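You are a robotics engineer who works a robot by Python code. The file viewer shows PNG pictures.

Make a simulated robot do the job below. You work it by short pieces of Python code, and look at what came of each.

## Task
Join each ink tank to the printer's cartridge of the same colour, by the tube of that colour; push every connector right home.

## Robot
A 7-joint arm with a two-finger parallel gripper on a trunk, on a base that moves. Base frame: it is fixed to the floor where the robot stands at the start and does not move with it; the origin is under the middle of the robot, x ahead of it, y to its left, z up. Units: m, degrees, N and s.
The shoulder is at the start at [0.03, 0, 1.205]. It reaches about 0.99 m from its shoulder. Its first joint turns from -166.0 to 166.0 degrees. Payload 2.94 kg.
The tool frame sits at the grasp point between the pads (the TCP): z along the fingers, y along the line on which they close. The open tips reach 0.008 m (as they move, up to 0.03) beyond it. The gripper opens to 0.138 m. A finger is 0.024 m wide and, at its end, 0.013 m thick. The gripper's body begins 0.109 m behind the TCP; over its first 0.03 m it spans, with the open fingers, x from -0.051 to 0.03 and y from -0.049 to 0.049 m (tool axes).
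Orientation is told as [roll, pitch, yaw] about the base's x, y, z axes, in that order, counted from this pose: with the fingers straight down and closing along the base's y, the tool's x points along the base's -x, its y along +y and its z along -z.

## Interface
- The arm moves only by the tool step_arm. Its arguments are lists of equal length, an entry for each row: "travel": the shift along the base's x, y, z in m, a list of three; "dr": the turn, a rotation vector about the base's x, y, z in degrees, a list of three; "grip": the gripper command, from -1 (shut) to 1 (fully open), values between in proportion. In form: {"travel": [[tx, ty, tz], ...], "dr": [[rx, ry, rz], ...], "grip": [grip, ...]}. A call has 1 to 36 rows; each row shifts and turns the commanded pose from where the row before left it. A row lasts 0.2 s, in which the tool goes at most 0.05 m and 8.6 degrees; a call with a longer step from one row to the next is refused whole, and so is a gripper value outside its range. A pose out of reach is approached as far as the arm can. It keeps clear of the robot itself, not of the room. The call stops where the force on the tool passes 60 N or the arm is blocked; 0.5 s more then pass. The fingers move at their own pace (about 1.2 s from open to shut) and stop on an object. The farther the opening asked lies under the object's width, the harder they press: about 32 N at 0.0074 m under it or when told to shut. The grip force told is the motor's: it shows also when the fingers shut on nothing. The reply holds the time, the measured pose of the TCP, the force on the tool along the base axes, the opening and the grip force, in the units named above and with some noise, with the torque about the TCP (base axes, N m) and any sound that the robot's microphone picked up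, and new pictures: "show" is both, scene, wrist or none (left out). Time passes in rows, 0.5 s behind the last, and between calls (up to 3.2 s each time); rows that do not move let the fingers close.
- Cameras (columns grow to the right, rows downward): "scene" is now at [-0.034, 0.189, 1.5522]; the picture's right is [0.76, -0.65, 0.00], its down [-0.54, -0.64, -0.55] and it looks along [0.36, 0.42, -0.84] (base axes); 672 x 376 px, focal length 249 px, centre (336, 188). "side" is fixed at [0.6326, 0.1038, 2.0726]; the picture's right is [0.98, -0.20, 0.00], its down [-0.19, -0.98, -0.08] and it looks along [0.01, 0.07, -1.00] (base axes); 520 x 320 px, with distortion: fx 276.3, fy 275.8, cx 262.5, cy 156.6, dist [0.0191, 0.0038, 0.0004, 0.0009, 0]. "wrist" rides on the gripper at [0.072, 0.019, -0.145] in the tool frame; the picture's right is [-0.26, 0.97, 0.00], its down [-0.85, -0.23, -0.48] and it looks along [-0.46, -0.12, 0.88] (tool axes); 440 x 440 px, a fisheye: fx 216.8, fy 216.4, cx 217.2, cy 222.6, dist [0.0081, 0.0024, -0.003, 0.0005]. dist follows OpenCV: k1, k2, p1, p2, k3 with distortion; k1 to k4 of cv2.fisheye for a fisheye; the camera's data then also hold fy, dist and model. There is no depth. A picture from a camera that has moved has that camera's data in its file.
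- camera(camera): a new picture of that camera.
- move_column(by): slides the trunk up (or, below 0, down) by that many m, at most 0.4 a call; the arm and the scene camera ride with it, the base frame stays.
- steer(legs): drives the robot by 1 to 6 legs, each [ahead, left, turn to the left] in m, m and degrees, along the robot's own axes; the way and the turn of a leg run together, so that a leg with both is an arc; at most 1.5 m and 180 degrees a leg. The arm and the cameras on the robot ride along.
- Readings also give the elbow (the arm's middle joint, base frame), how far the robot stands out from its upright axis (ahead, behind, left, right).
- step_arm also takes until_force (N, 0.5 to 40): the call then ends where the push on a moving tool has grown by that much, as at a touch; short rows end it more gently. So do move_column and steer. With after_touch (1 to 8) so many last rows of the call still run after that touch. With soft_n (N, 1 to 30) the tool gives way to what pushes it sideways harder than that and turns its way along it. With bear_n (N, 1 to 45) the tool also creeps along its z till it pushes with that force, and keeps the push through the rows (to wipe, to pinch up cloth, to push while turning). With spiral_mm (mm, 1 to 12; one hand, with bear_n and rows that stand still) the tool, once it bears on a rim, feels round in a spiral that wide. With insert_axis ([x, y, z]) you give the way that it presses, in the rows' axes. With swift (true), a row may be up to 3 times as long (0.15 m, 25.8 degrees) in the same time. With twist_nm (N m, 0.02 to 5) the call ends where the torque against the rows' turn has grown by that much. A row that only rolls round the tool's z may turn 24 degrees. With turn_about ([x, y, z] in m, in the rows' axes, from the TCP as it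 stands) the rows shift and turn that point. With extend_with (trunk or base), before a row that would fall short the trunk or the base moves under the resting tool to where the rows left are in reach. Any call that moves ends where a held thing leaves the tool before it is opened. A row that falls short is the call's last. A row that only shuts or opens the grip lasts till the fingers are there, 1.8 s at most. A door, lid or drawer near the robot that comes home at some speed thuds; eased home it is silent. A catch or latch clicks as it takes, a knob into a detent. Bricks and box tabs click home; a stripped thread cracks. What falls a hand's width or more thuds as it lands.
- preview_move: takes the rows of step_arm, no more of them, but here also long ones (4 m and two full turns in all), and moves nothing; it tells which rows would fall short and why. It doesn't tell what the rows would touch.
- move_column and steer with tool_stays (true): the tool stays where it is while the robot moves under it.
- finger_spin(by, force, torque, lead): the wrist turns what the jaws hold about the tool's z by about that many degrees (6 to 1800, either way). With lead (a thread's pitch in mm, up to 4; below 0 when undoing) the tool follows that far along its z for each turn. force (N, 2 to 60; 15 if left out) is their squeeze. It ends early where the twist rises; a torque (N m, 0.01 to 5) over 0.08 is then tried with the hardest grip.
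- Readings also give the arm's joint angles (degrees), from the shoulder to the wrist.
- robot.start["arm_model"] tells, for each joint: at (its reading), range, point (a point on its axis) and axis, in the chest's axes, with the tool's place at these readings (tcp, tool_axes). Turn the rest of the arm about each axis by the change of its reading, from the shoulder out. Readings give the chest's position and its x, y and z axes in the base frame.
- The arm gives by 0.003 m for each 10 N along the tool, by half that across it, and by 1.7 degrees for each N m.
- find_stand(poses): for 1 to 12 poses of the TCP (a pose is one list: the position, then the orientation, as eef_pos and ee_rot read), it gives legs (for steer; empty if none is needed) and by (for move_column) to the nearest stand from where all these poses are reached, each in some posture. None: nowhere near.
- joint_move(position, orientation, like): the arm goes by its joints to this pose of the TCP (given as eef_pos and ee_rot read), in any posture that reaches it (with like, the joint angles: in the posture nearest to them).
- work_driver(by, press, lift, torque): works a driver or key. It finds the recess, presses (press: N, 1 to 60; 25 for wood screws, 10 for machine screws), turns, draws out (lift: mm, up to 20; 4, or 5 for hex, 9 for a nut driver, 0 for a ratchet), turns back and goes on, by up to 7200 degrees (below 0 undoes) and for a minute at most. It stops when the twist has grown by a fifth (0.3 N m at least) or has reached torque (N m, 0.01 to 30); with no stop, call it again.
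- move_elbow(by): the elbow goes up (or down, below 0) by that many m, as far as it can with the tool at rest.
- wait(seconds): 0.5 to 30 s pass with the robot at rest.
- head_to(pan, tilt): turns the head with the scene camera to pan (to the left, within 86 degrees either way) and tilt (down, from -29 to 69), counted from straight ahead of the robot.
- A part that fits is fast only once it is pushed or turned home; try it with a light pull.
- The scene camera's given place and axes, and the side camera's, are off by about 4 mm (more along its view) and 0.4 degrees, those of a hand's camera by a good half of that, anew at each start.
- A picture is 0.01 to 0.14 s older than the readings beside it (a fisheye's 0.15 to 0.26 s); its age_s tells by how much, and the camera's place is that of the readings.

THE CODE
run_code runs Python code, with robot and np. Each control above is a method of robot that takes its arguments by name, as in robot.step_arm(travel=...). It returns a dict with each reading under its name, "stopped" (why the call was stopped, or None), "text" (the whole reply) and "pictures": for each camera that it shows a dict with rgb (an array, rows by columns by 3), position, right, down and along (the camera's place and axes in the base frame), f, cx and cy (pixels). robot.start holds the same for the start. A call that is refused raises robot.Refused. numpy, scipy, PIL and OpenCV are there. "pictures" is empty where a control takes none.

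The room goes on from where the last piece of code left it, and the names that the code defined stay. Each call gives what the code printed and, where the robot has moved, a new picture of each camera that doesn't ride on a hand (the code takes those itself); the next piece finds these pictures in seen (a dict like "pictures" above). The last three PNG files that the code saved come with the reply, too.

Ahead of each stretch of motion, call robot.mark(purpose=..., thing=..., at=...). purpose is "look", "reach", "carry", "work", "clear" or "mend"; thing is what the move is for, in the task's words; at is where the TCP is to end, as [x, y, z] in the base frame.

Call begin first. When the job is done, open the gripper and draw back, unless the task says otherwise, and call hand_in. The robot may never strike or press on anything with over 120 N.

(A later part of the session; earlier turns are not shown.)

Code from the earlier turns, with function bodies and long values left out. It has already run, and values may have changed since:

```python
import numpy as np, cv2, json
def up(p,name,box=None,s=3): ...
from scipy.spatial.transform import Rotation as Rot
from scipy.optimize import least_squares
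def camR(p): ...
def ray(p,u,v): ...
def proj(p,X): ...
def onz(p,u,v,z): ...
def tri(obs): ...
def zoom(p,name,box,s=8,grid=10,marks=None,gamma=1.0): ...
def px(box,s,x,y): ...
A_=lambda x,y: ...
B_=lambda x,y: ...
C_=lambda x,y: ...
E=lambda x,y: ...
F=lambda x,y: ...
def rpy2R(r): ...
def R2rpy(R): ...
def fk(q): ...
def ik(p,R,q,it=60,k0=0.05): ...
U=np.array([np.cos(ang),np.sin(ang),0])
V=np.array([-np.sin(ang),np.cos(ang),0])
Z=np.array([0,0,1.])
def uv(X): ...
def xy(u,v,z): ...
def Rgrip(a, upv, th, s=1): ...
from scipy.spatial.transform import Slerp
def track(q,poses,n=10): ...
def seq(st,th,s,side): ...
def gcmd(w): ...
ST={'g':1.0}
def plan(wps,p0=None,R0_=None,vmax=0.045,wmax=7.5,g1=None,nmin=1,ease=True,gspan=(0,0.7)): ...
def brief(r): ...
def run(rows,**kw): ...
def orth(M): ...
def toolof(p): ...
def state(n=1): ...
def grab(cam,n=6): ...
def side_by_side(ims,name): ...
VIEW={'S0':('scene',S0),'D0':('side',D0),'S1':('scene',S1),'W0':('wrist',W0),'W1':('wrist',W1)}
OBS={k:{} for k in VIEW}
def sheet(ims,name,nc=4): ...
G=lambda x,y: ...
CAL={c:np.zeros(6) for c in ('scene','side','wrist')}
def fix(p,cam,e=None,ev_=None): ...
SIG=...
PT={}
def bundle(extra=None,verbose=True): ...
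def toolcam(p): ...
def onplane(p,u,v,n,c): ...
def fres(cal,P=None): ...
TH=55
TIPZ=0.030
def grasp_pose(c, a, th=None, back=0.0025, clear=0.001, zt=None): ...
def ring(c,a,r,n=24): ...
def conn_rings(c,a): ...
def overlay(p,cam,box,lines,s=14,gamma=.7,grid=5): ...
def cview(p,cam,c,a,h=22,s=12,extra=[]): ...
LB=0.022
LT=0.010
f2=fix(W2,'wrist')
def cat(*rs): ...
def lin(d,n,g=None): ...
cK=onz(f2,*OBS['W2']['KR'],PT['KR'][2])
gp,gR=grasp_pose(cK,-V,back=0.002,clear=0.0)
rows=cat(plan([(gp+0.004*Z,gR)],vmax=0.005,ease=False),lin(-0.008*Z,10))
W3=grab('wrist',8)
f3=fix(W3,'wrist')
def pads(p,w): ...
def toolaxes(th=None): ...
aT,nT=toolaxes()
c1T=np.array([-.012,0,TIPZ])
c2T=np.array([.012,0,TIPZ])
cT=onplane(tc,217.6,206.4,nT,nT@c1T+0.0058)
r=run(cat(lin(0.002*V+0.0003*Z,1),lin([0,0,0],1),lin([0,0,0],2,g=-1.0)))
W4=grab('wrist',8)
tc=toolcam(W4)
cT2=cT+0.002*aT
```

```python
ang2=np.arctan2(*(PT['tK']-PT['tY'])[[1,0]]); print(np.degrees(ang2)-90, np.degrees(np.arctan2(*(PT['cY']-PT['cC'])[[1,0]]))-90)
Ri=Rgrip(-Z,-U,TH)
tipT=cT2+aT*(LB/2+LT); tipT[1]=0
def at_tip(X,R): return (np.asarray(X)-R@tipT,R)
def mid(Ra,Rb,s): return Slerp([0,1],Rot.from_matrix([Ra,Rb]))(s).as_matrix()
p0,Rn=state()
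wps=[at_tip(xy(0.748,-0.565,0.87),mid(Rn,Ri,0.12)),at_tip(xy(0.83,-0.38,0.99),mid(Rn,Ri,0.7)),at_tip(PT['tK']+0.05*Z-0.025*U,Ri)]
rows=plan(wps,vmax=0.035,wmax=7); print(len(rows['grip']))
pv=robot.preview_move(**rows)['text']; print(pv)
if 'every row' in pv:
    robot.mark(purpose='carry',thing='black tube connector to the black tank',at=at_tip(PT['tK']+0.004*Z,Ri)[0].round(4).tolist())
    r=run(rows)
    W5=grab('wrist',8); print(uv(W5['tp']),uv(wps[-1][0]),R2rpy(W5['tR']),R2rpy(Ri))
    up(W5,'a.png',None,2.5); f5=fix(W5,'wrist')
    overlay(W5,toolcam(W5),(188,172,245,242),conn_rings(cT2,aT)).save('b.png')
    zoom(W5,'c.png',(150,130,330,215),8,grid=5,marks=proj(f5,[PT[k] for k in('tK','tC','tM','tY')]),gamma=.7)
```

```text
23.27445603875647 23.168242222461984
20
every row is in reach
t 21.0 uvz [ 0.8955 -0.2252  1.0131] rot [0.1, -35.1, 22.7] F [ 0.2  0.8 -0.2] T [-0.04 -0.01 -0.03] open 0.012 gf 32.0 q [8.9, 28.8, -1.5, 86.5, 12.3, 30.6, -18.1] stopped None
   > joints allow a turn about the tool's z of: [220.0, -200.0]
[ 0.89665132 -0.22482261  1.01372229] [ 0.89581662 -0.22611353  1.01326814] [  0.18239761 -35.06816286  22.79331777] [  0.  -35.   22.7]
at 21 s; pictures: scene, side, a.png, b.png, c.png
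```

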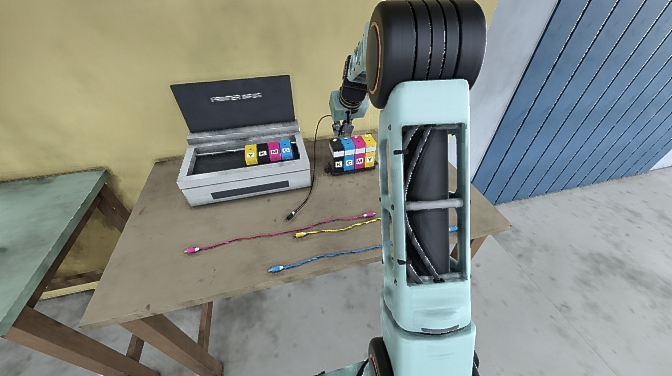

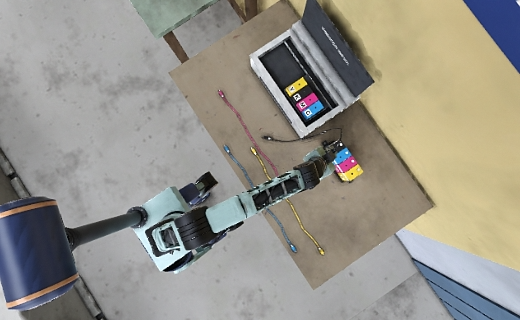

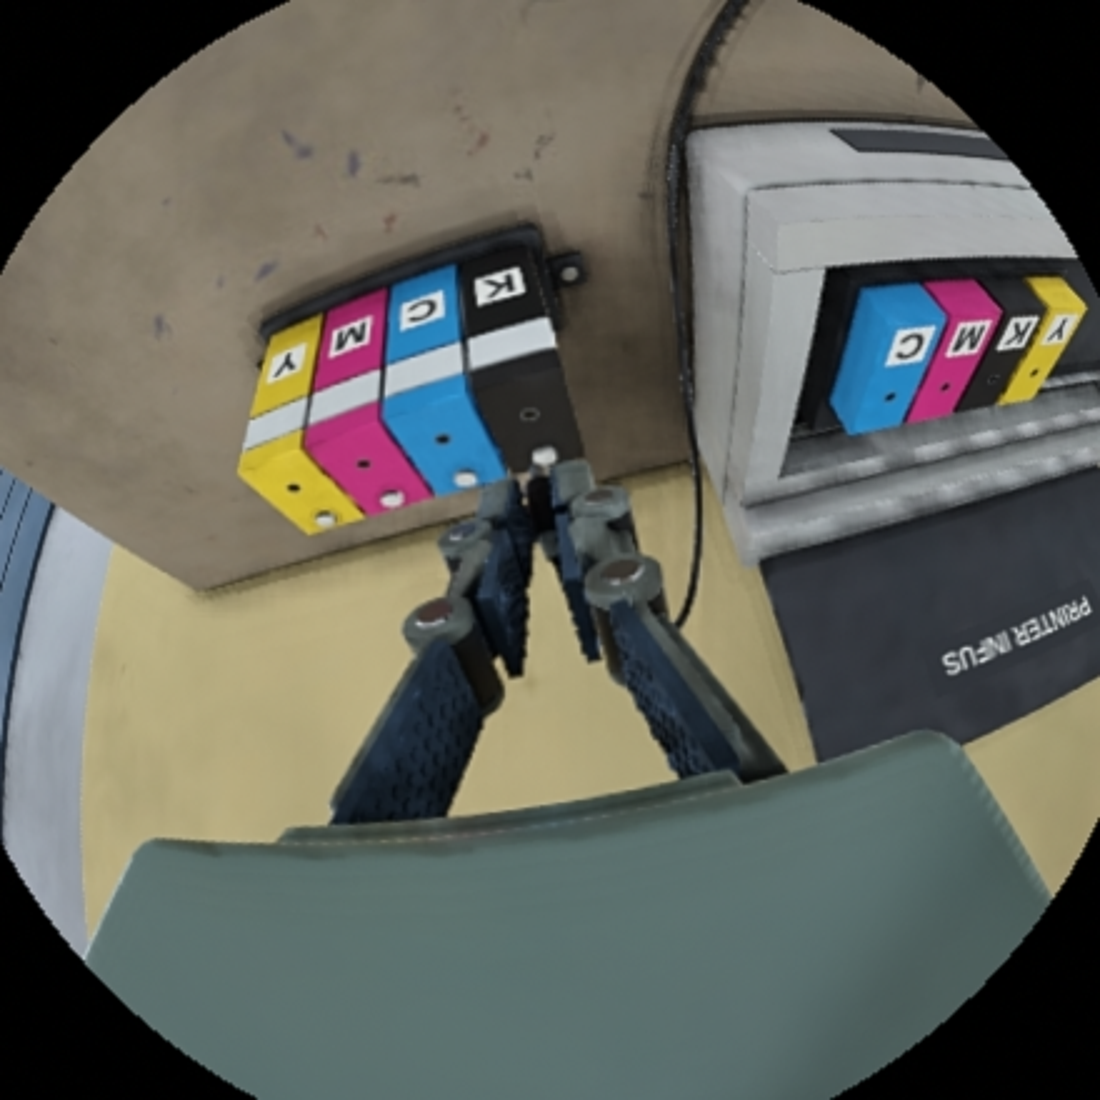

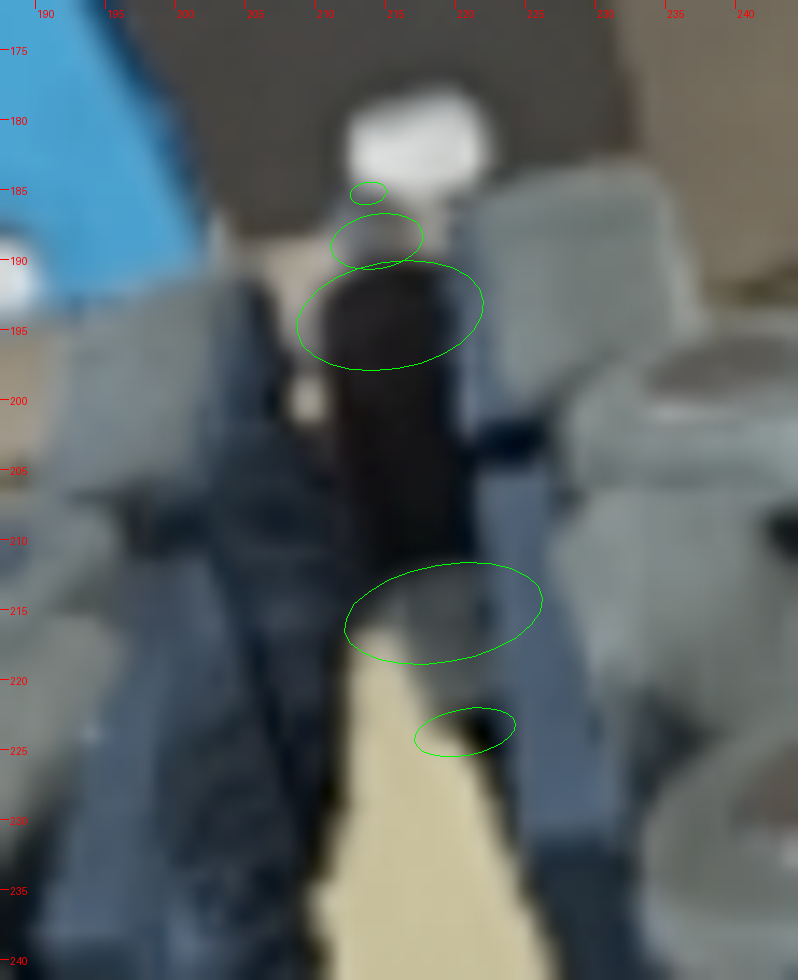

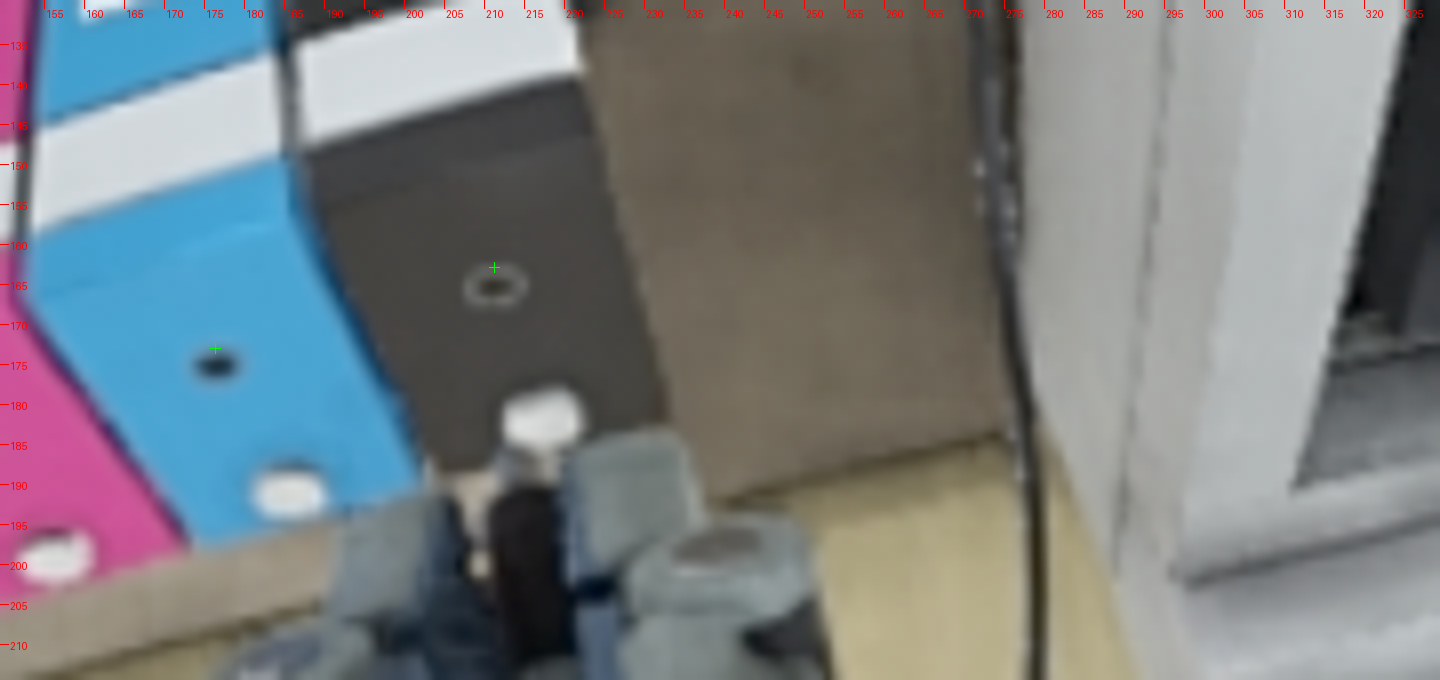

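```python
from scipy import ndimage as ndi
def hole_px(p,cam,X,black=False,search=4):
    g=p['rgb'].astype(float).sum(2); c=proj(cam,X)
    J=np.array([proj(cam,X+1e-3*U)-c,proj(cam,X+1e-3*V)-c]).T; Ji=np.linalg.inv(J)
    best=None
    def score(cx,cy):
        ys,xs=np.mgrid[int(cy)-9:int(cy)+10,int(cx)-9:int(cx)+10]
        ok=(xs>=0)&(xs<g.shape[1])&(ys>=0)&(ys<g.shape[0]); xs=xs[ok]; ys=ys[ok]
        d=np.linalg.norm(np.stack([xs-cx,ys-cy],1)@Ji.T,axis=1)
        w=1/(1+np.exp((d-6.5)/0.4))
        t=np.exp(-((d-3.4)/1.0)**2)-0.5*np.exp(-(d/2.)**2) if black else -1/(1+np.exp((d-2.8)/0.6))
        v=g[ys,xs]; t=t-(t*w).sum()/w.sum(); v=v-(v*w).sum()/w.sum()
        return (w*t*v).sum()/np.sqrt((w*t*t).sum()*(w*v*v).sum()+1e-9)
    best=max((score(c[0]+dx,c[1]+dy),c[0]+dx,c[1]+dy) for dx in np.arange(-search,search+.1,.5) for dy in np.arange(-search,search+.1,.5))
    best=max((score(best[1]+dx,best[2]+dy),best[1]+dx,best[2]+dy) for dx in np.arange(-.5,.51,.1) for dy in np.arange(-.5,.51,.1))
    return (best[1],best[2]),best[0]
def addview(name,W,keys,show=None):
    f=fix(W,'wrist'); VIEW[name]=('wrist',W); OBS[name]={}; ims=[]
    for k in keys:
        c,s=hole_px(W,f,PT[k],k[1]=='K'); print(k,np.round(c,1),round(s,2),(np.array(c)-proj(f,PT[k])).round(1))
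        if s>0.75: OBS[name][k]=c
        ims.append(zoom(W,None,(c[0]-10,c[1]-10,c[0]+10,c[1]+10),12,grid=5,marks=c,gamma=.7))
    if show: sheet(ims,show)
addview('W5',W5,['tK','tC','tM','tY','cC','cM','cK','cY'],'a.png')
import inspect
src=inspect.getsource(bundle) if False else None
```

```text
tK [211.4 165.4] 0.92 [0.1 2.4]
tC [176.7 175.3] 0.99 [0.2 2.3]
tM [145.  185.2] 0.99 [0.3 2. ]
tY [117.1 194.7] 0.99 [0.4 1.7]
cC [355.6 158.4] 0.99 [-0.8  1.7]
cM [377.6 154.4] 0.98 [-0.9  1.7]
cK [396.8 151.1] 0.71 [-0.8  1.6]
cY [413.3 148.7] 0.98 [-0.9  1.7]
at 21 s; pictures: a.png
```

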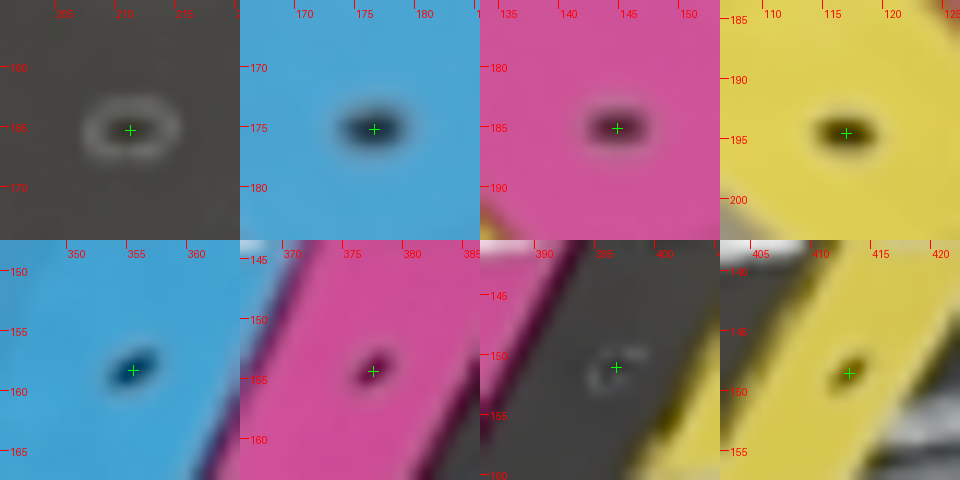

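```python
def bundle(extra=None,verbose=True):
    views=list(VIEW); cams=list(CAL)
    cnt={}
    for v in views:
        for k in OBS[v]: cnt[k]=cnt.get(k,0)+1
    names=[k for k in cnt if cnt[k]>=2]
    X0=np.array([PT[k] if k in PT else tri([(fix(VIEW[v][1],VIEW[v][0]),*OBS[v][k]) for v in views if k in OBS[v]])[0] for k in names])
    idx={k:i for i,k in enumerate(names)}
    def unpack(x): return {c:x[6*i:6*i+6] for i,c in enumerate(cams)},x[18:18+6*len(views)].reshape(-1,6),x[18+6*len(views):].reshape(-1,3)
    def res(x,rep=False):
        cal,ve,X=unpack(x); out=[cal[c]/SIG[c] for c in cams]
        for j,v in enumerate(views):
            sv=np.r_[[.0008]*3,[np.radians(.1)]*3]*(2 if v in('S0','W0') else 1)
            out.append(ve[j]/sv)
            ks=[k for k in OBS[v] if k in idx]
            if not ks: continue
            e=np.atleast_2d(proj(fix(VIEW[v][1],VIEW[v][0],cal[VIEW[v][0]],ve[j]),X[[idx[k] for k in ks]]))-np.array([OBS[v][k] for k in ks])
            if rep and VIEW[v][0]=='wrist': print(v,(ve[j][:3]*1e3).round(1),np.degrees(ve[j][3:]).round(2),' '.join('%s(%.1f,%.1f)'%(k,*a) for k,a in zip(ks,e)))
            out.append(e.ravel()/np.repeat([0.15 if (k[0] in 'ct' and len(k)==2 and VIEW[v][0]=='wrist') else 0.35 for k in ks],2))
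        P={k:X[idx[k]] for k in names}
        for grp in (['cY','cK','cM','cC'],['tK','tC','tM','tY'],['ML','KL','YL','CL','MR','KR','YR','CR'],['tblFR','tblBR','tblFL','s1','s2']):
            z=np.array([P[k][2] for k in grp]); out.append((z-z.mean())/0.0003)
        for grp in (['cY','cK','cM','cC'],['tK','tC','tM','tY']):
            g=np.array([P[k] for k in grp]); out.append(np.diff(g,2,axis=0).ravel()/0.0002)
        out.append([(P['KR'][2]-0.8062)/0.001,(P['KR'][2]-P['s1'][2]-0.006)/0.0005])
        if extra: out.append(extra(cal,P))
        return np.concatenate(out)
    x0=np.r_[np.concatenate([CAL[c] for c in cams]),np.zeros(6*len(views)),X0.ravel()]
    s=least_squares(res,x0,loss='soft_l1',f_scale=1.5,x_scale=0.003)
    cal,ve,X=unpack(s.x); CAL.update(cal); PT.update({k:X[idx[k]] for k in names}); VE.update(dict(zip(views,ve)))
    if verbose:
        res(s.x,True)
        print('wrist',(cal['wrist'][:3]*1e3).round(1),np.degrees(cal['wrist'][3:]).round(2))
        for k in ['cY','cK','cM','cC','tK','tC','tM','tY','KR','s1']: print(k,uv(PT[k]).round(4))
VE={}
bundle(fres); print((fres(CAL)*.8).round(1))
tc=toolcam(W5)
cT2=onplane(tc,217.3,204.4,nT,nT@c1T+0.0057); print(cT2,'front beyond c2',(cT2-c2T)@aT+LB/2)
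tipT=cT2+aT*(LB/2+LT); print(tipT,proj(tc,tipT))
```

```text
W0 [1.8 0.7 0.1] [-0.01  0.28  0.36] ML(-0.1,-0.5) CL(-0.3,0.1) YL(0.1,-0.1) KL(-0.4,0.0) MR(0.1,-0.0) s1(0.2,-0.0) s2(0.2,0.1) tblFL(0.4,0.8)
W1 [-0.5 -0.  -0.4] [-0.01 -0.06 -0.08] KR(-0.1,-0.1) YR(-0.0,-0.0) CR(-0.0,-0.1) tY(-0.0,0.0) tblFR(0.0,0.1) tblBR(0.0,0.1)
W2 [ 0.1 -0.3  0.1] [ 0.   -0.01  0.  ] KR(0.0,-0.0) YR(-0.0,0.1) CR(0.0,-0.1) tblFR(0.0,0.1) tblBR(-0.0,-0.0)
W5 [ 0.  -0.6 -0.4] [0.04 0.   0.  ] tK(-0.0,0.0) tC(0.0,-0.1) tM(0.0,-0.0) tY(-0.0,0.0) cC(-0.0,0.0) cM(0.0,0.0) cY(-0.0,-0.0)
wrist [1.1 0.9 5.2] [-0.01 -0.01  0.03]
cY [0.9722 0.0816 0.9344]
cK [0.9723 0.0415 0.9344]
cM [0.9723 0.0014 0.9344]
cC [ 0.9724 -0.0387  0.9344]
tK [ 0.9434 -0.2265  0.9208]
tC [ 0.9436 -0.2688  0.9207]
tM [ 0.9437 -0.311   0.9207]
tY [ 0.9438 -0.3532  0.9206]
KR [ 0.7438 -0.5645  0.8058]
s1 [0.8401 0.0503 0.7997]
[ 1.2 -0.2  0.7 -0.4 -0.7  0.5 -0.2  0.3 -0.1 -0.  -0.9  0.9  0.1  0.2
  0.9 -0.  -0.1 -0.7 -0.5  0.1]
[-0.00438298 -0.00035193  0.03094058] front beyond c2 0.002373583098144283
[ 0.00766212 -0.00035193  0.04814277] [213.83794246 185.36402296]
at 21 s; pictures: none, as the robot has not moved
```

```python
r=run(plan([at_tip(PT['tK']+0.008*Z,Ri)],vmax=0.02))
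W6=grab('wrist',8); print(uv(W6['tp']+W6['tR']@tipT-PT['tK']))
addview('W6',W6,['tC','tM','tY','cC','cM','cY'])
def rel(name,key):
    # hole relative to the held tip, with this view's own pose error taken out
    W=VIEW[name][1]; f=fix(W,'wrist'); g=fix(W,'wrist',None,VE[name])
    Xc=camR(g).T@(PT[key]-g['position']); X=f['position']+camR(f)@Xc
    return X,X-(W['tp']+W['tR']@tipT)
bundle(fres)
X,d=rel('W6','tK'); print('hole - tip',uv(d))
f6=fix(W6,'wrist'); cw=W6['tp']+W6['tR']@cT2
overlay(W6,f6,(188,165,245,225),conn_rings(cw,W6['tR']@aT)[:4]+[ring(X,Z,0.003)],s=16).save('a.png')
zoom(W6,'b.png',(188,165,245,225),16,grid=5,gamma=.6)
```

```text
t 22.6 uvz [ 0.9198 -0.2268  0.9713] rot [0.1, -35.1, 22.8] F [ 0.7 -0.2 -0.3] T [ 0.01  0.03 -0.01] open 0.012 gf 31.5 q [9.2, 35.1, -0.8, 83.1, 12.7, 27.7, -18.7] stopped None
   > joints allow a turn about the tool's z of: [220.0, -200.0]
[-0.00138092 -0.00026524  0.00780704]
tC [170.5 190.6] 0.98 [-1.1 -0.6]
tM [133.5 201.9] 0.99 [-1.  -0.5]
tY [102.4 212.1] 0.99 [-0.9 -0.5]
cC [377.7 170.1] 0.99 [-1.1 -0.5]
cM [400.5 165.5] 0.98 [-1.  -0.4]
cY [435.7 158.5] 0.96 [-0.8 -0.4]
W0 [1.7 0.8 0.2] [-0.01  0.26  0.36] ML(-0.1,-0.5) CL(-0.3,0.1) YL(0.1,-0.1) KL(-0.4,0.0) MR(0.1,-0.0) s1(0.2,-0.0) s2(0.2,0.1) tblFL(0.4,0.8)
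W1 [-0.4 -0.1 -0.3] [-0.   -0.05 -0.08] KR(-0.1,-0.2) YR(-0.0,-0.0) CR(-0.0,-0.1) tY(-0.0,0.0) tblFR(0.0,0.1) tblBR(0.0,0.1)
W2 [ 0.2 -0.3  0.1] [ 0.   -0.    0.01] KR(0.0,-0.0) YR(-0.0,0.1) CR(0.0,-0.1) tblFR(0.0,0.1) tblBR(-0.0,-0.1)
W5 [-0.3 -0.8 -0.2] [ 0.05 -0.04  0.  ] tK(-0.0,0.0) tC(0.0,-0.1) tM(0.0,-0.0) tY(-0.0,0.0) cC(-0.0,0.0) cM(0.0,0.0) cY(-0.0,-0.0)
W6 [ 0.5  0.3 -0.2] [-0.01  0.06 -0.01] tC(-0.0,0.0) tM(0.0,-0.0) tY(0.0,-0.0) cC(0.0,0.0) cM(0.0,-0.0) cY(-0.0,0.0)
wrist [1.1 1.  5.4] [0.01 0.01 0.03]
cY [0.9723 0.0812 0.934 ]
cK [0.9724 0.0411 0.934 ]
cM [0.9725 0.001  0.934 ]
cC [ 0.9726 -0.0391  0.934 ]
tK [ 0.9432 -0.2268  0.9205]
tC [ 0.9434 -0.269   0.9205]
tM [ 0.9435 -0.3112  0.9205]
tY [ 0.9436 -0.3534  0.9205]
KR [ 0.7437 -0.5646  0.8057]
s1 [0.8401 0.0499 0.7996]
hole - tip [ 0.00102513 -0.00070091 -0.00851737]
at 23 s; pictures: scene, side, a.png, b.png
```

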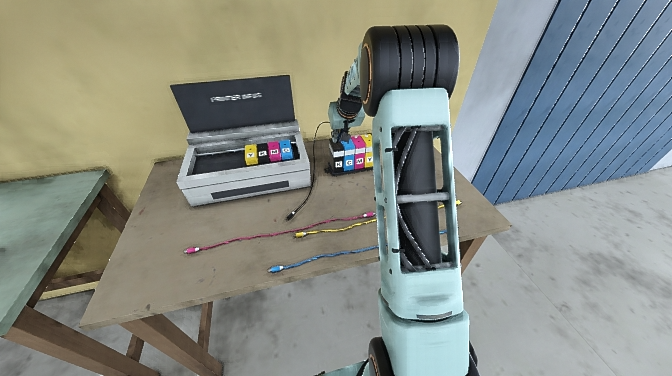

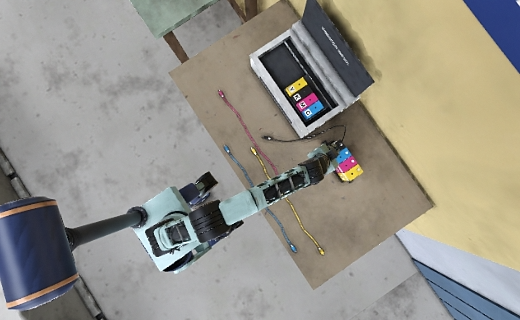

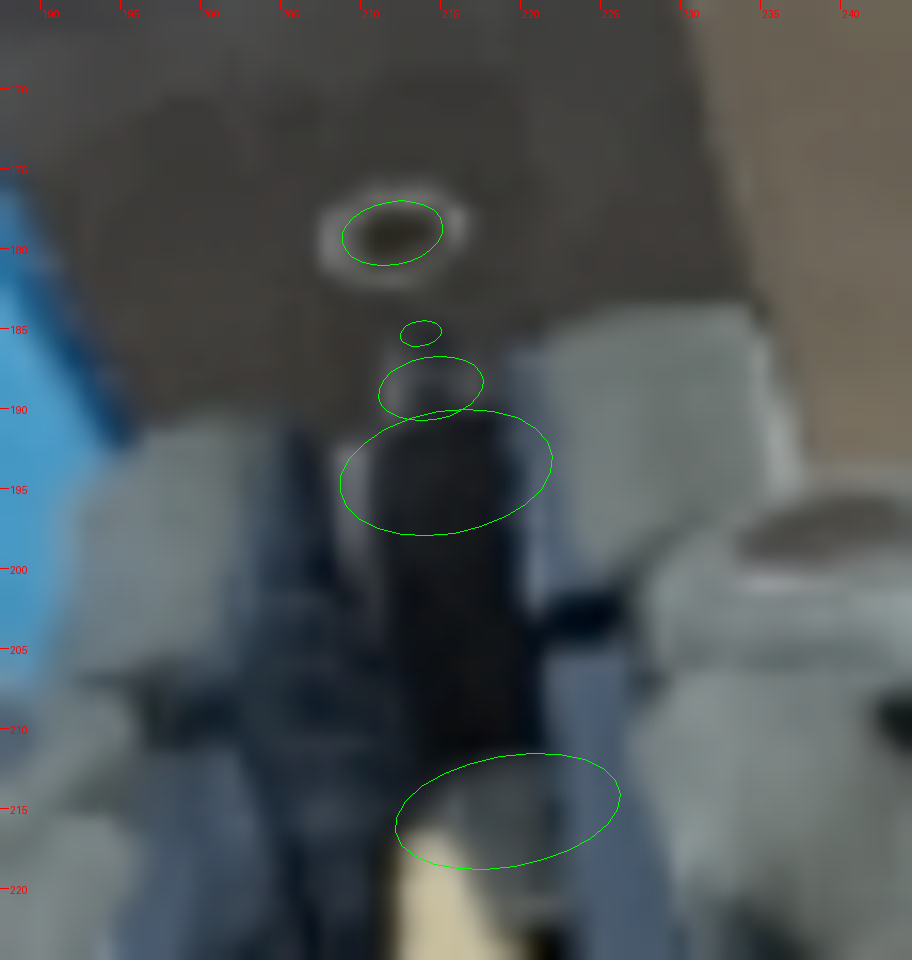

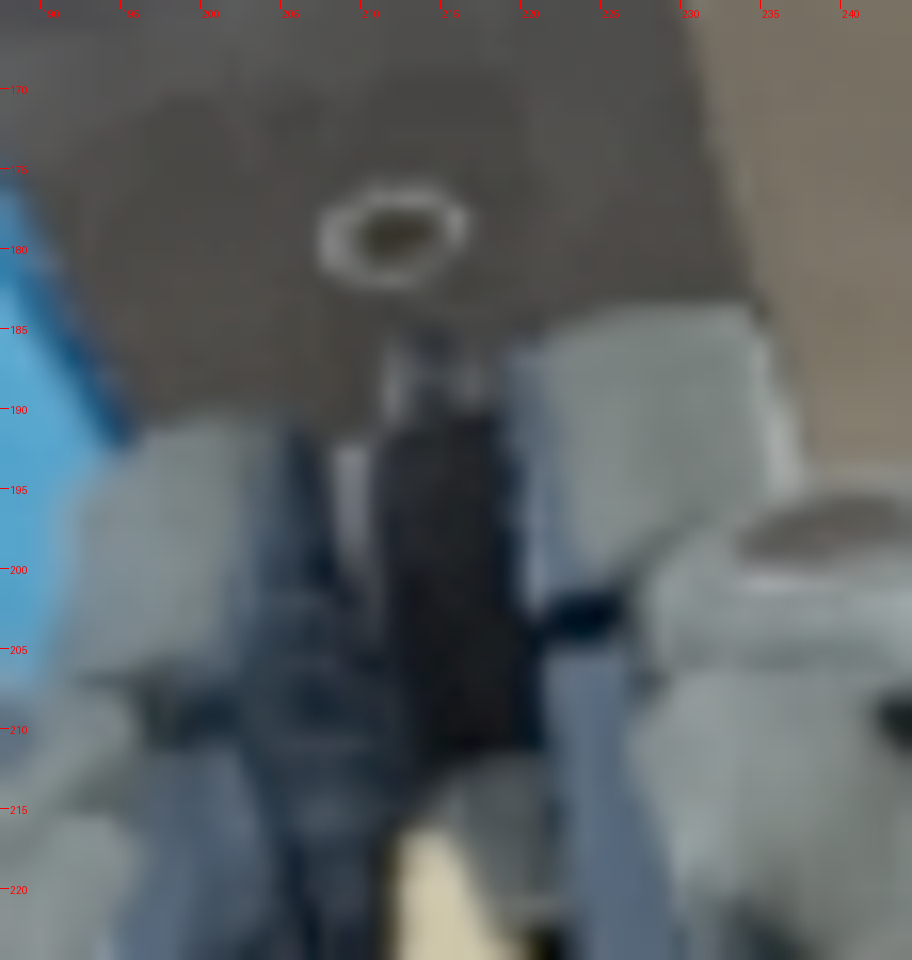

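```python
tipT[1]=0.0001; cT2[1]=0.0001
X,d=rel('W6','tK')
robot.mark(purpose='work',thing='push the black connector into the black tank',at=at_tip(PT['tK']-LT*Z,Ri)[0].round(4).tolist())
rows=cat(lin([d[0],d[1],-0.004],2),lin([0,0,d[2]+0.004-LT-0.001],12))
r=run(rows,until_force=5)
W7=grab('wrist',8); print(uv(W7['tp']+W7['tR']@tipT-PT['tK']))
def localpose(W,keys):
    # correct this view's pose by the holes in sight; returns function world->this view's frame
    f=fix(W,'wrist'); ob={}
    for k in keys:
        c,s=hole_px(W,f,PT[k],k[1]=='K',search=3)
        if s>0.85: ob[k]=c
    def res(e): return np.r_[e/np.r_[[.0008]*3,[np.radians(.1)]*3],(np.atleast_2d(proj(fix(W,'wrist',None,e),np.array([PT[k] for k in ob])))-np.array(list(ob.values()))).ravel()/0.15]
    s=least_squares(res,np.zeros(6),loss='soft_l1',x_scale=.001); g=fix(W,'wrist',None,s.x)
    print('  used',list(ob),'res',(s.fun[6:]*.15).round(1))
    return lambda X: f['position']+camR(f)@(camR(g).T@(X-g['position']))
def check(W,key,keys,name='a.png'):
    X=localpose(W,keys)(PT[key]); d=X-(W['tp']+W['tR']@tipT); print('  hole - tip',(uv(d)*1e3).round(1))
    f=fix(W,'wrist'); cw=W['tp']+W['tR']@cT2
    sheet([overlay(W,f,(194,170,238,228),conn_rings(cw,W['tR']@aT)[:4]+[ring(X,Z,0.003)],s=14),zoom(W,None,(194,170,238,228),14,grid=5,gamma=.6)],name)
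    return d
d=check(W7,'tK',['tC','tM','tY','cC','cM'])
```

```text
t 24.9 uvz [ 0.9198 -0.2281  0.9643] rot [0.1, -34.9, 22.7] F [-1.7  0.4  2.1] T [0.02 0.03 0.  ] open 0.012 gf 31.5 q [9.5, 35.9, -0.6, 83.2, 12.8, 27.0, -18.9] stopped stopped in row 9: the force on the tool changed by as much as was asked; the commanded pose now lies on the row's line, as far along as the tool got
   > joints allow a turn about the tool's z of: [220.0, -200.0]
   > stopped in row 9: the force on the tool changed by as much as was asked; the commanded pose now lies on the row's line, as far along as the tool got
[ 0.00075485  0.00043901 -0.00029828]
  used ['tC', 'tM', 'tY', 'cC', 'cM'] res [-0.2 -0.   0.  -0.   0.1 -0.   0.1 -0.  -0.   0. ]
  hole - tip [ 0.1 -0.2  0.1]
at 25 s; pictures: scene, side, a.png
```

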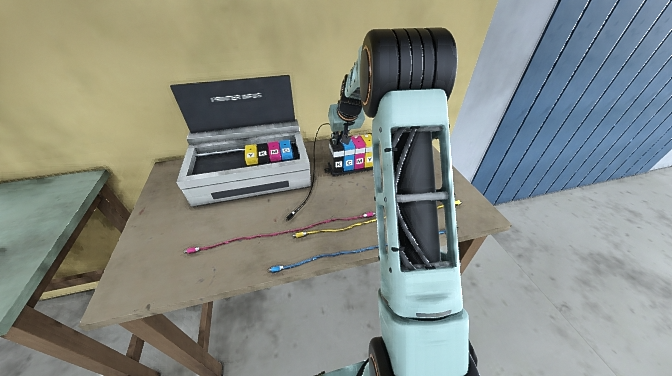

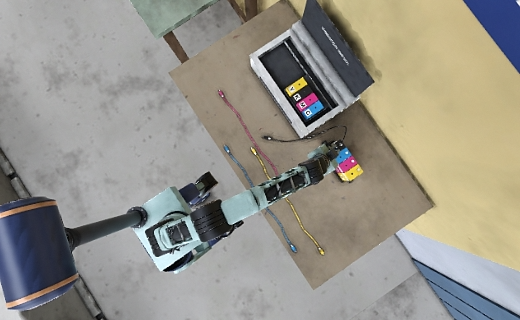

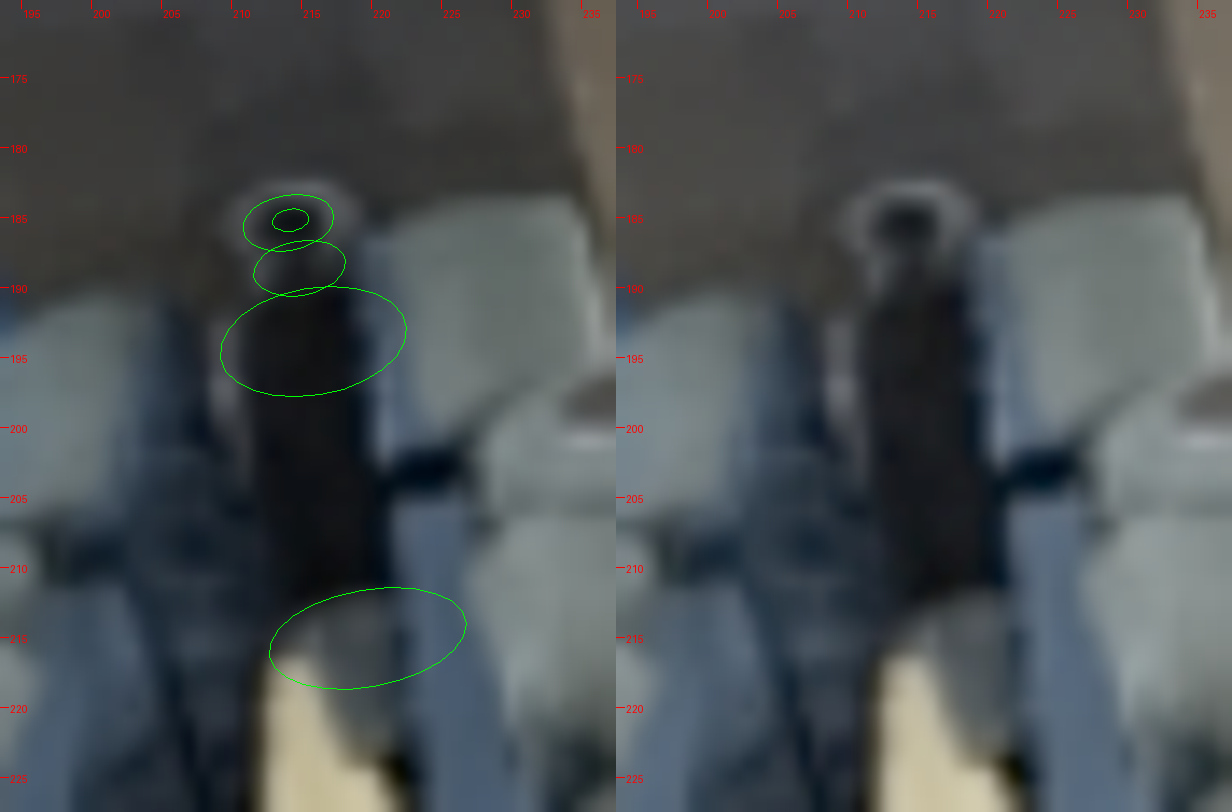

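```python
rows=cat(lin(-0.001*U,1),lin([0,0,-0.012],12))
r=run(rows,until_force=8)
W8=grab('wrist',8); d=check(W8,'tK',['tC','tM','tY','cC','cM'])
```

```text
t 28.0 uvz [ 0.9202 -0.2279  0.9603] rot [0.3, -35.3, 22.6] F [-0.8  0.3  2.6] T [-0.02 -0.02  0.02] open 0.012 gf 31.6 q [9.8, 36.0, -0.1, 83.9, 13.1, 25.9, -19.3] stopped stopped in row 13: the force on the tool changed by as much as was asked; the commanded pose now lies on the row's line, as far along as the tool got
   > joints allow a turn about the tool's z of: [220.0, -200.0]
   > stopped in row 13: the force on the tool changed by as much as was asked; the commanded pose now lies on the row's line, as far along as the tool got
  used ['tC', 'tM', 'tY', 'cC', 'cM'] res [-0.1  0.   0.   0.   0.  -0.   0.1 -0.1 -0.1  0. ]
  hole - tip [ 0.  -0.1  4.2]
at 28 s; pictures: scene, side, a.png
```

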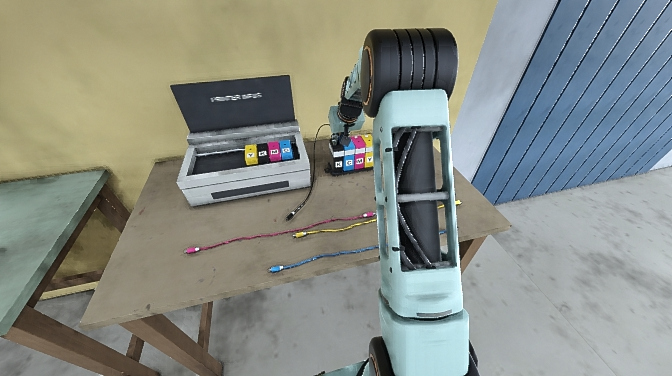

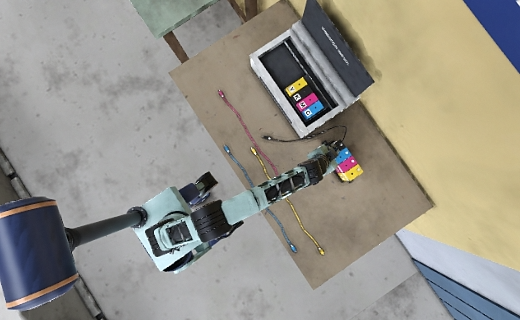

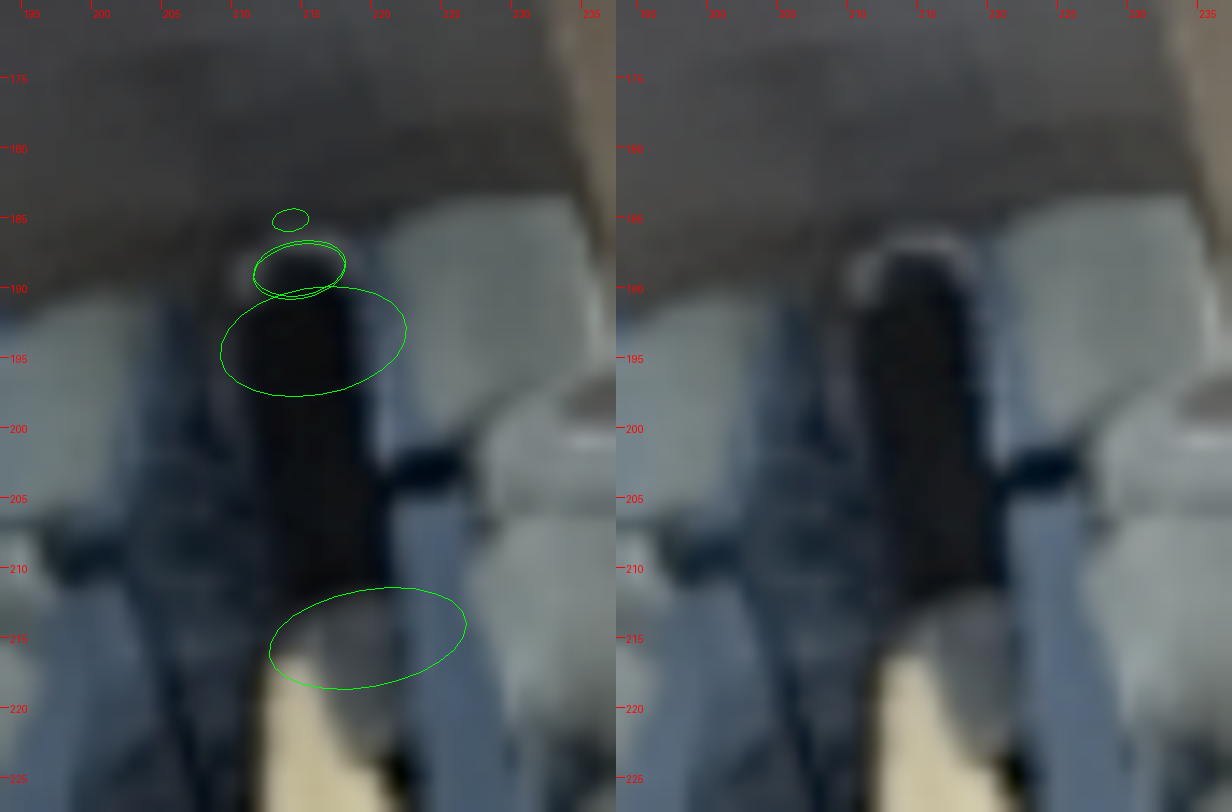

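```python
rows=cat(lin([0,0,-0.012],8),lin([0,0,0],2))
r=run(rows,until_force=26)
W9=grab('wrist',8); d=check(W9,'tK',['tC','tM','tY','cC','cM'])
```

```text
t 30.1 uvz [ 0.9191 -0.2269  0.9556] rot [0.2, -36.1, 22.5] F [-0.8  0.2 11.7] T [ 0.01 -0.17  0.02] open 0.012 gf 31.8 q [10.2, 36.1, 0.5, 85.0, 13.4, 23.9, -19.9] stopped None
   > mean force: [-1.98, -0.02, 10.79]
   > joints allow a turn about the tool's z of: [220.0, -200.0]
   > heard: snap
  used ['tC', 'tM', 'tY', 'cC', 'cM'] res [-0.1  0.   0.  -0.   0.  -0.  -0.   0.   0.  -0. ]
  hole - tip [ 0.1 -0.2  8.3]
at 30 s; pictures: scene, side, a.png
```

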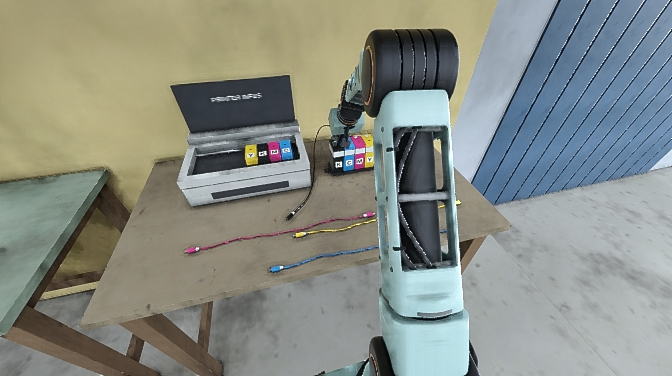

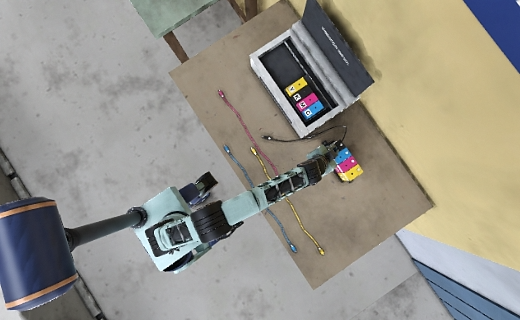

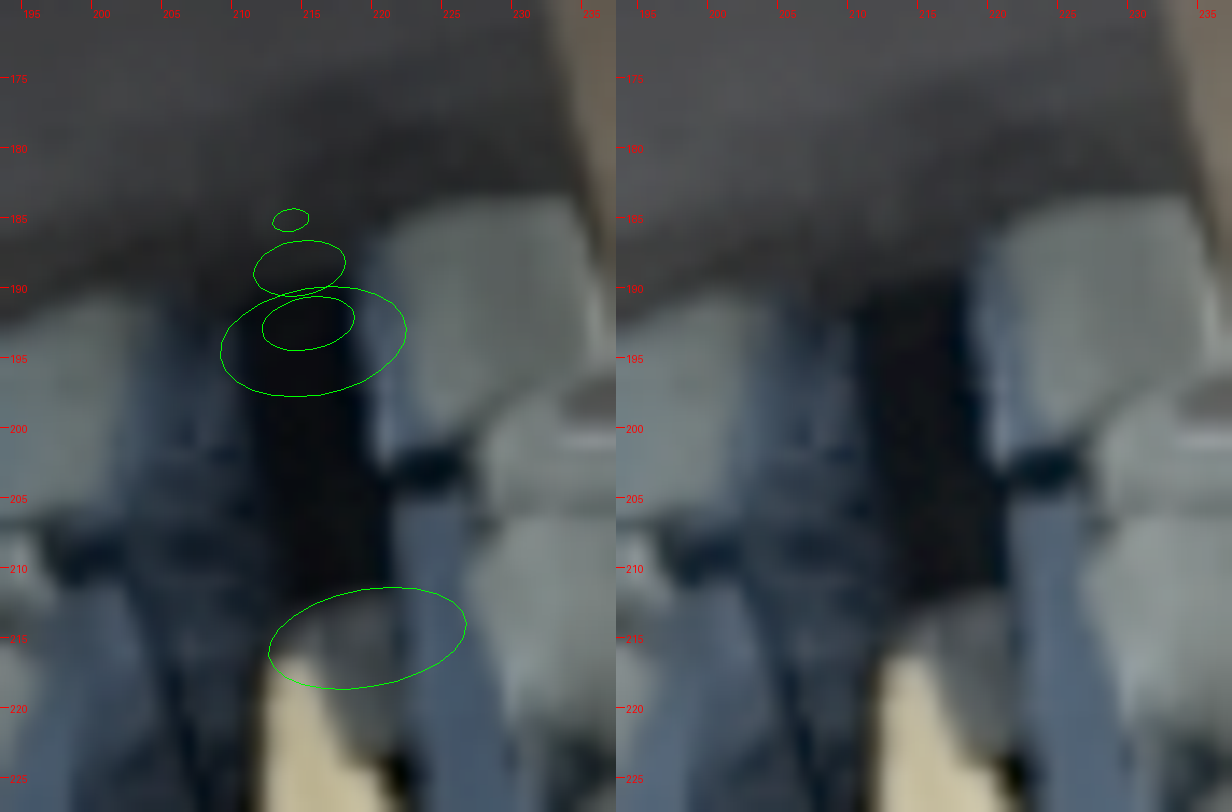

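```python
rows=cat(lin([0,0,-0.006],3),lin([0,0,0],2))
r=run(rows)
W10=grab('wrist',8); d=check(W10,'tK',['tC','tM','tY','cC','cM'])
```

```text
t 31.2 uvz [ 0.919  -0.2269  0.9553] rot [0.1, -36.7, 22.5] F [-5.7  1.2 19.2] T [ 0.05 -0.29  0.  ] open 0.012 gf 31.8 q [10.6, 36.1, 0.9, 85.4, 13.6, 23.0, -20.3] stopped None
   > mean force: [-5.82, -0.91, 19.34]
   > joints allow a turn about the tool's z of: [230.0, -200.0]
  used ['tC', 'tM', 'tY', 'cC', 'cM'] res [-0.1  0.   0.1  0.  -0.  -0.  -0.   0.   0.  -0. ]
  hole - tip [-0.3 -0.1  8.4]
at 31 s; pictures: scene, side, a.png
```

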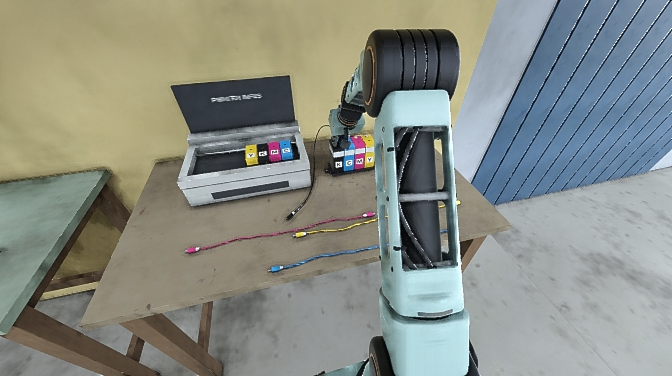

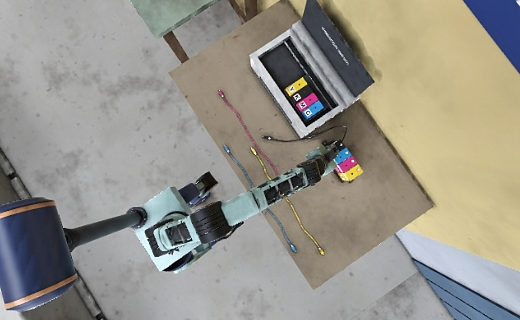

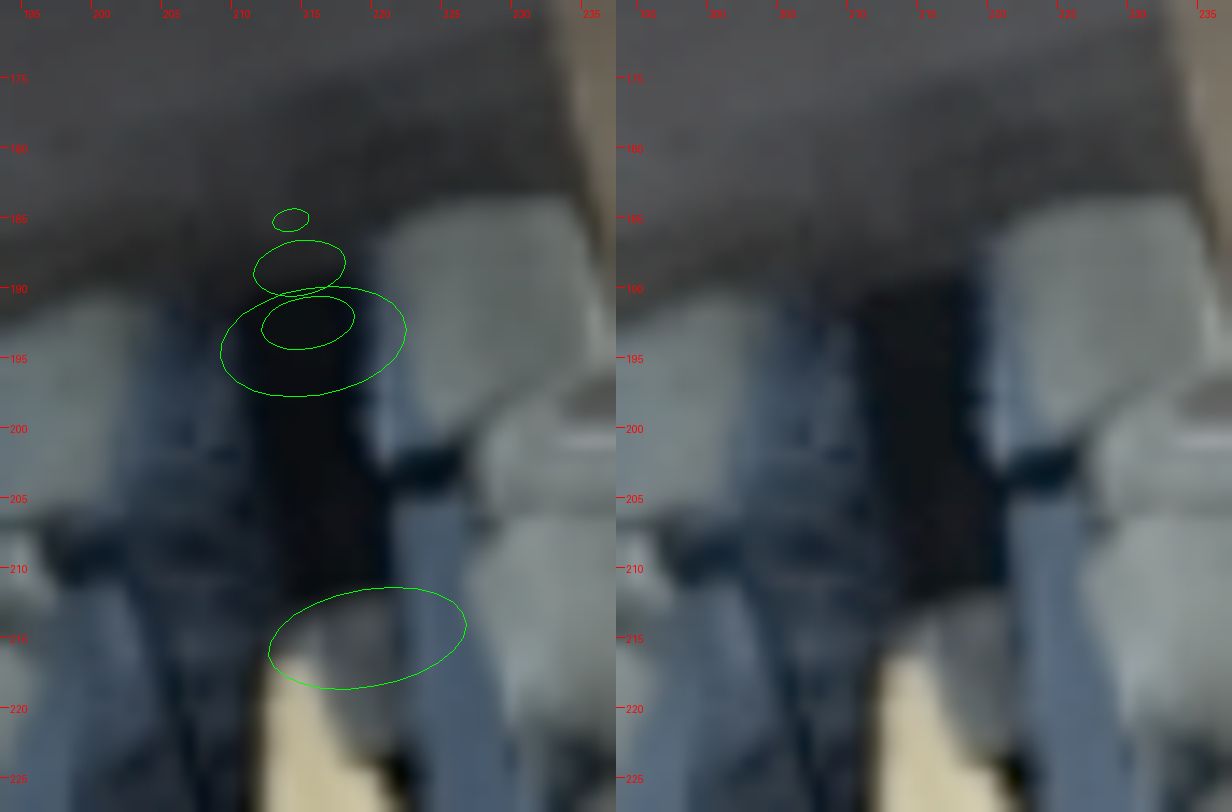

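```python
robot.mark(purpose='work',thing='light pull on the black connector in the tank',at=r['eef_pos'])
rows=cat(lin([0,0,0.0135],3),lin([0,0,0.0035],2),lin([0,0,0],2))
r=run(rows)
W11=grab('wrist',8); d=check(W11,'tK',['tC','tM','tY','cC','cM'])
D2=grab('side',8); S2=grab('scene',8)
zoom(D2,'b.png',(245,105,365,185),10,grid=5,gamma=.8); zoom(S2,'c.png',(265,100,385,235),8,grid=5,gamma=.8)
```

```text
t 32.7 uvz [ 0.9196 -0.2269  0.956 ] rot [0.3, -35.0, 22.6] F [ 0.7  0.3 -5.2] T [-0.01  0.06 -0.02] open 0.012 gf 32.5 q [9.8, 36.1, -0.1, 83.9, 12.9, 25.8, -19.1] stopped None
   > mean force: [0.78, 0.02, -4.17]
   > joints allow a turn about the tool's z of: [220.0, -200.0]
  used ['tC', 'tM', 'tY', 'cC', 'cM'] res [-0.  -0.   0.   0.   0.  -0.   0.1 -0.1 -0.1  0. ]
  hole - tip [ 0.3 -0.1  8.3]
at 33 s; pictures: scene, side, a.png, b.png, c.png
```

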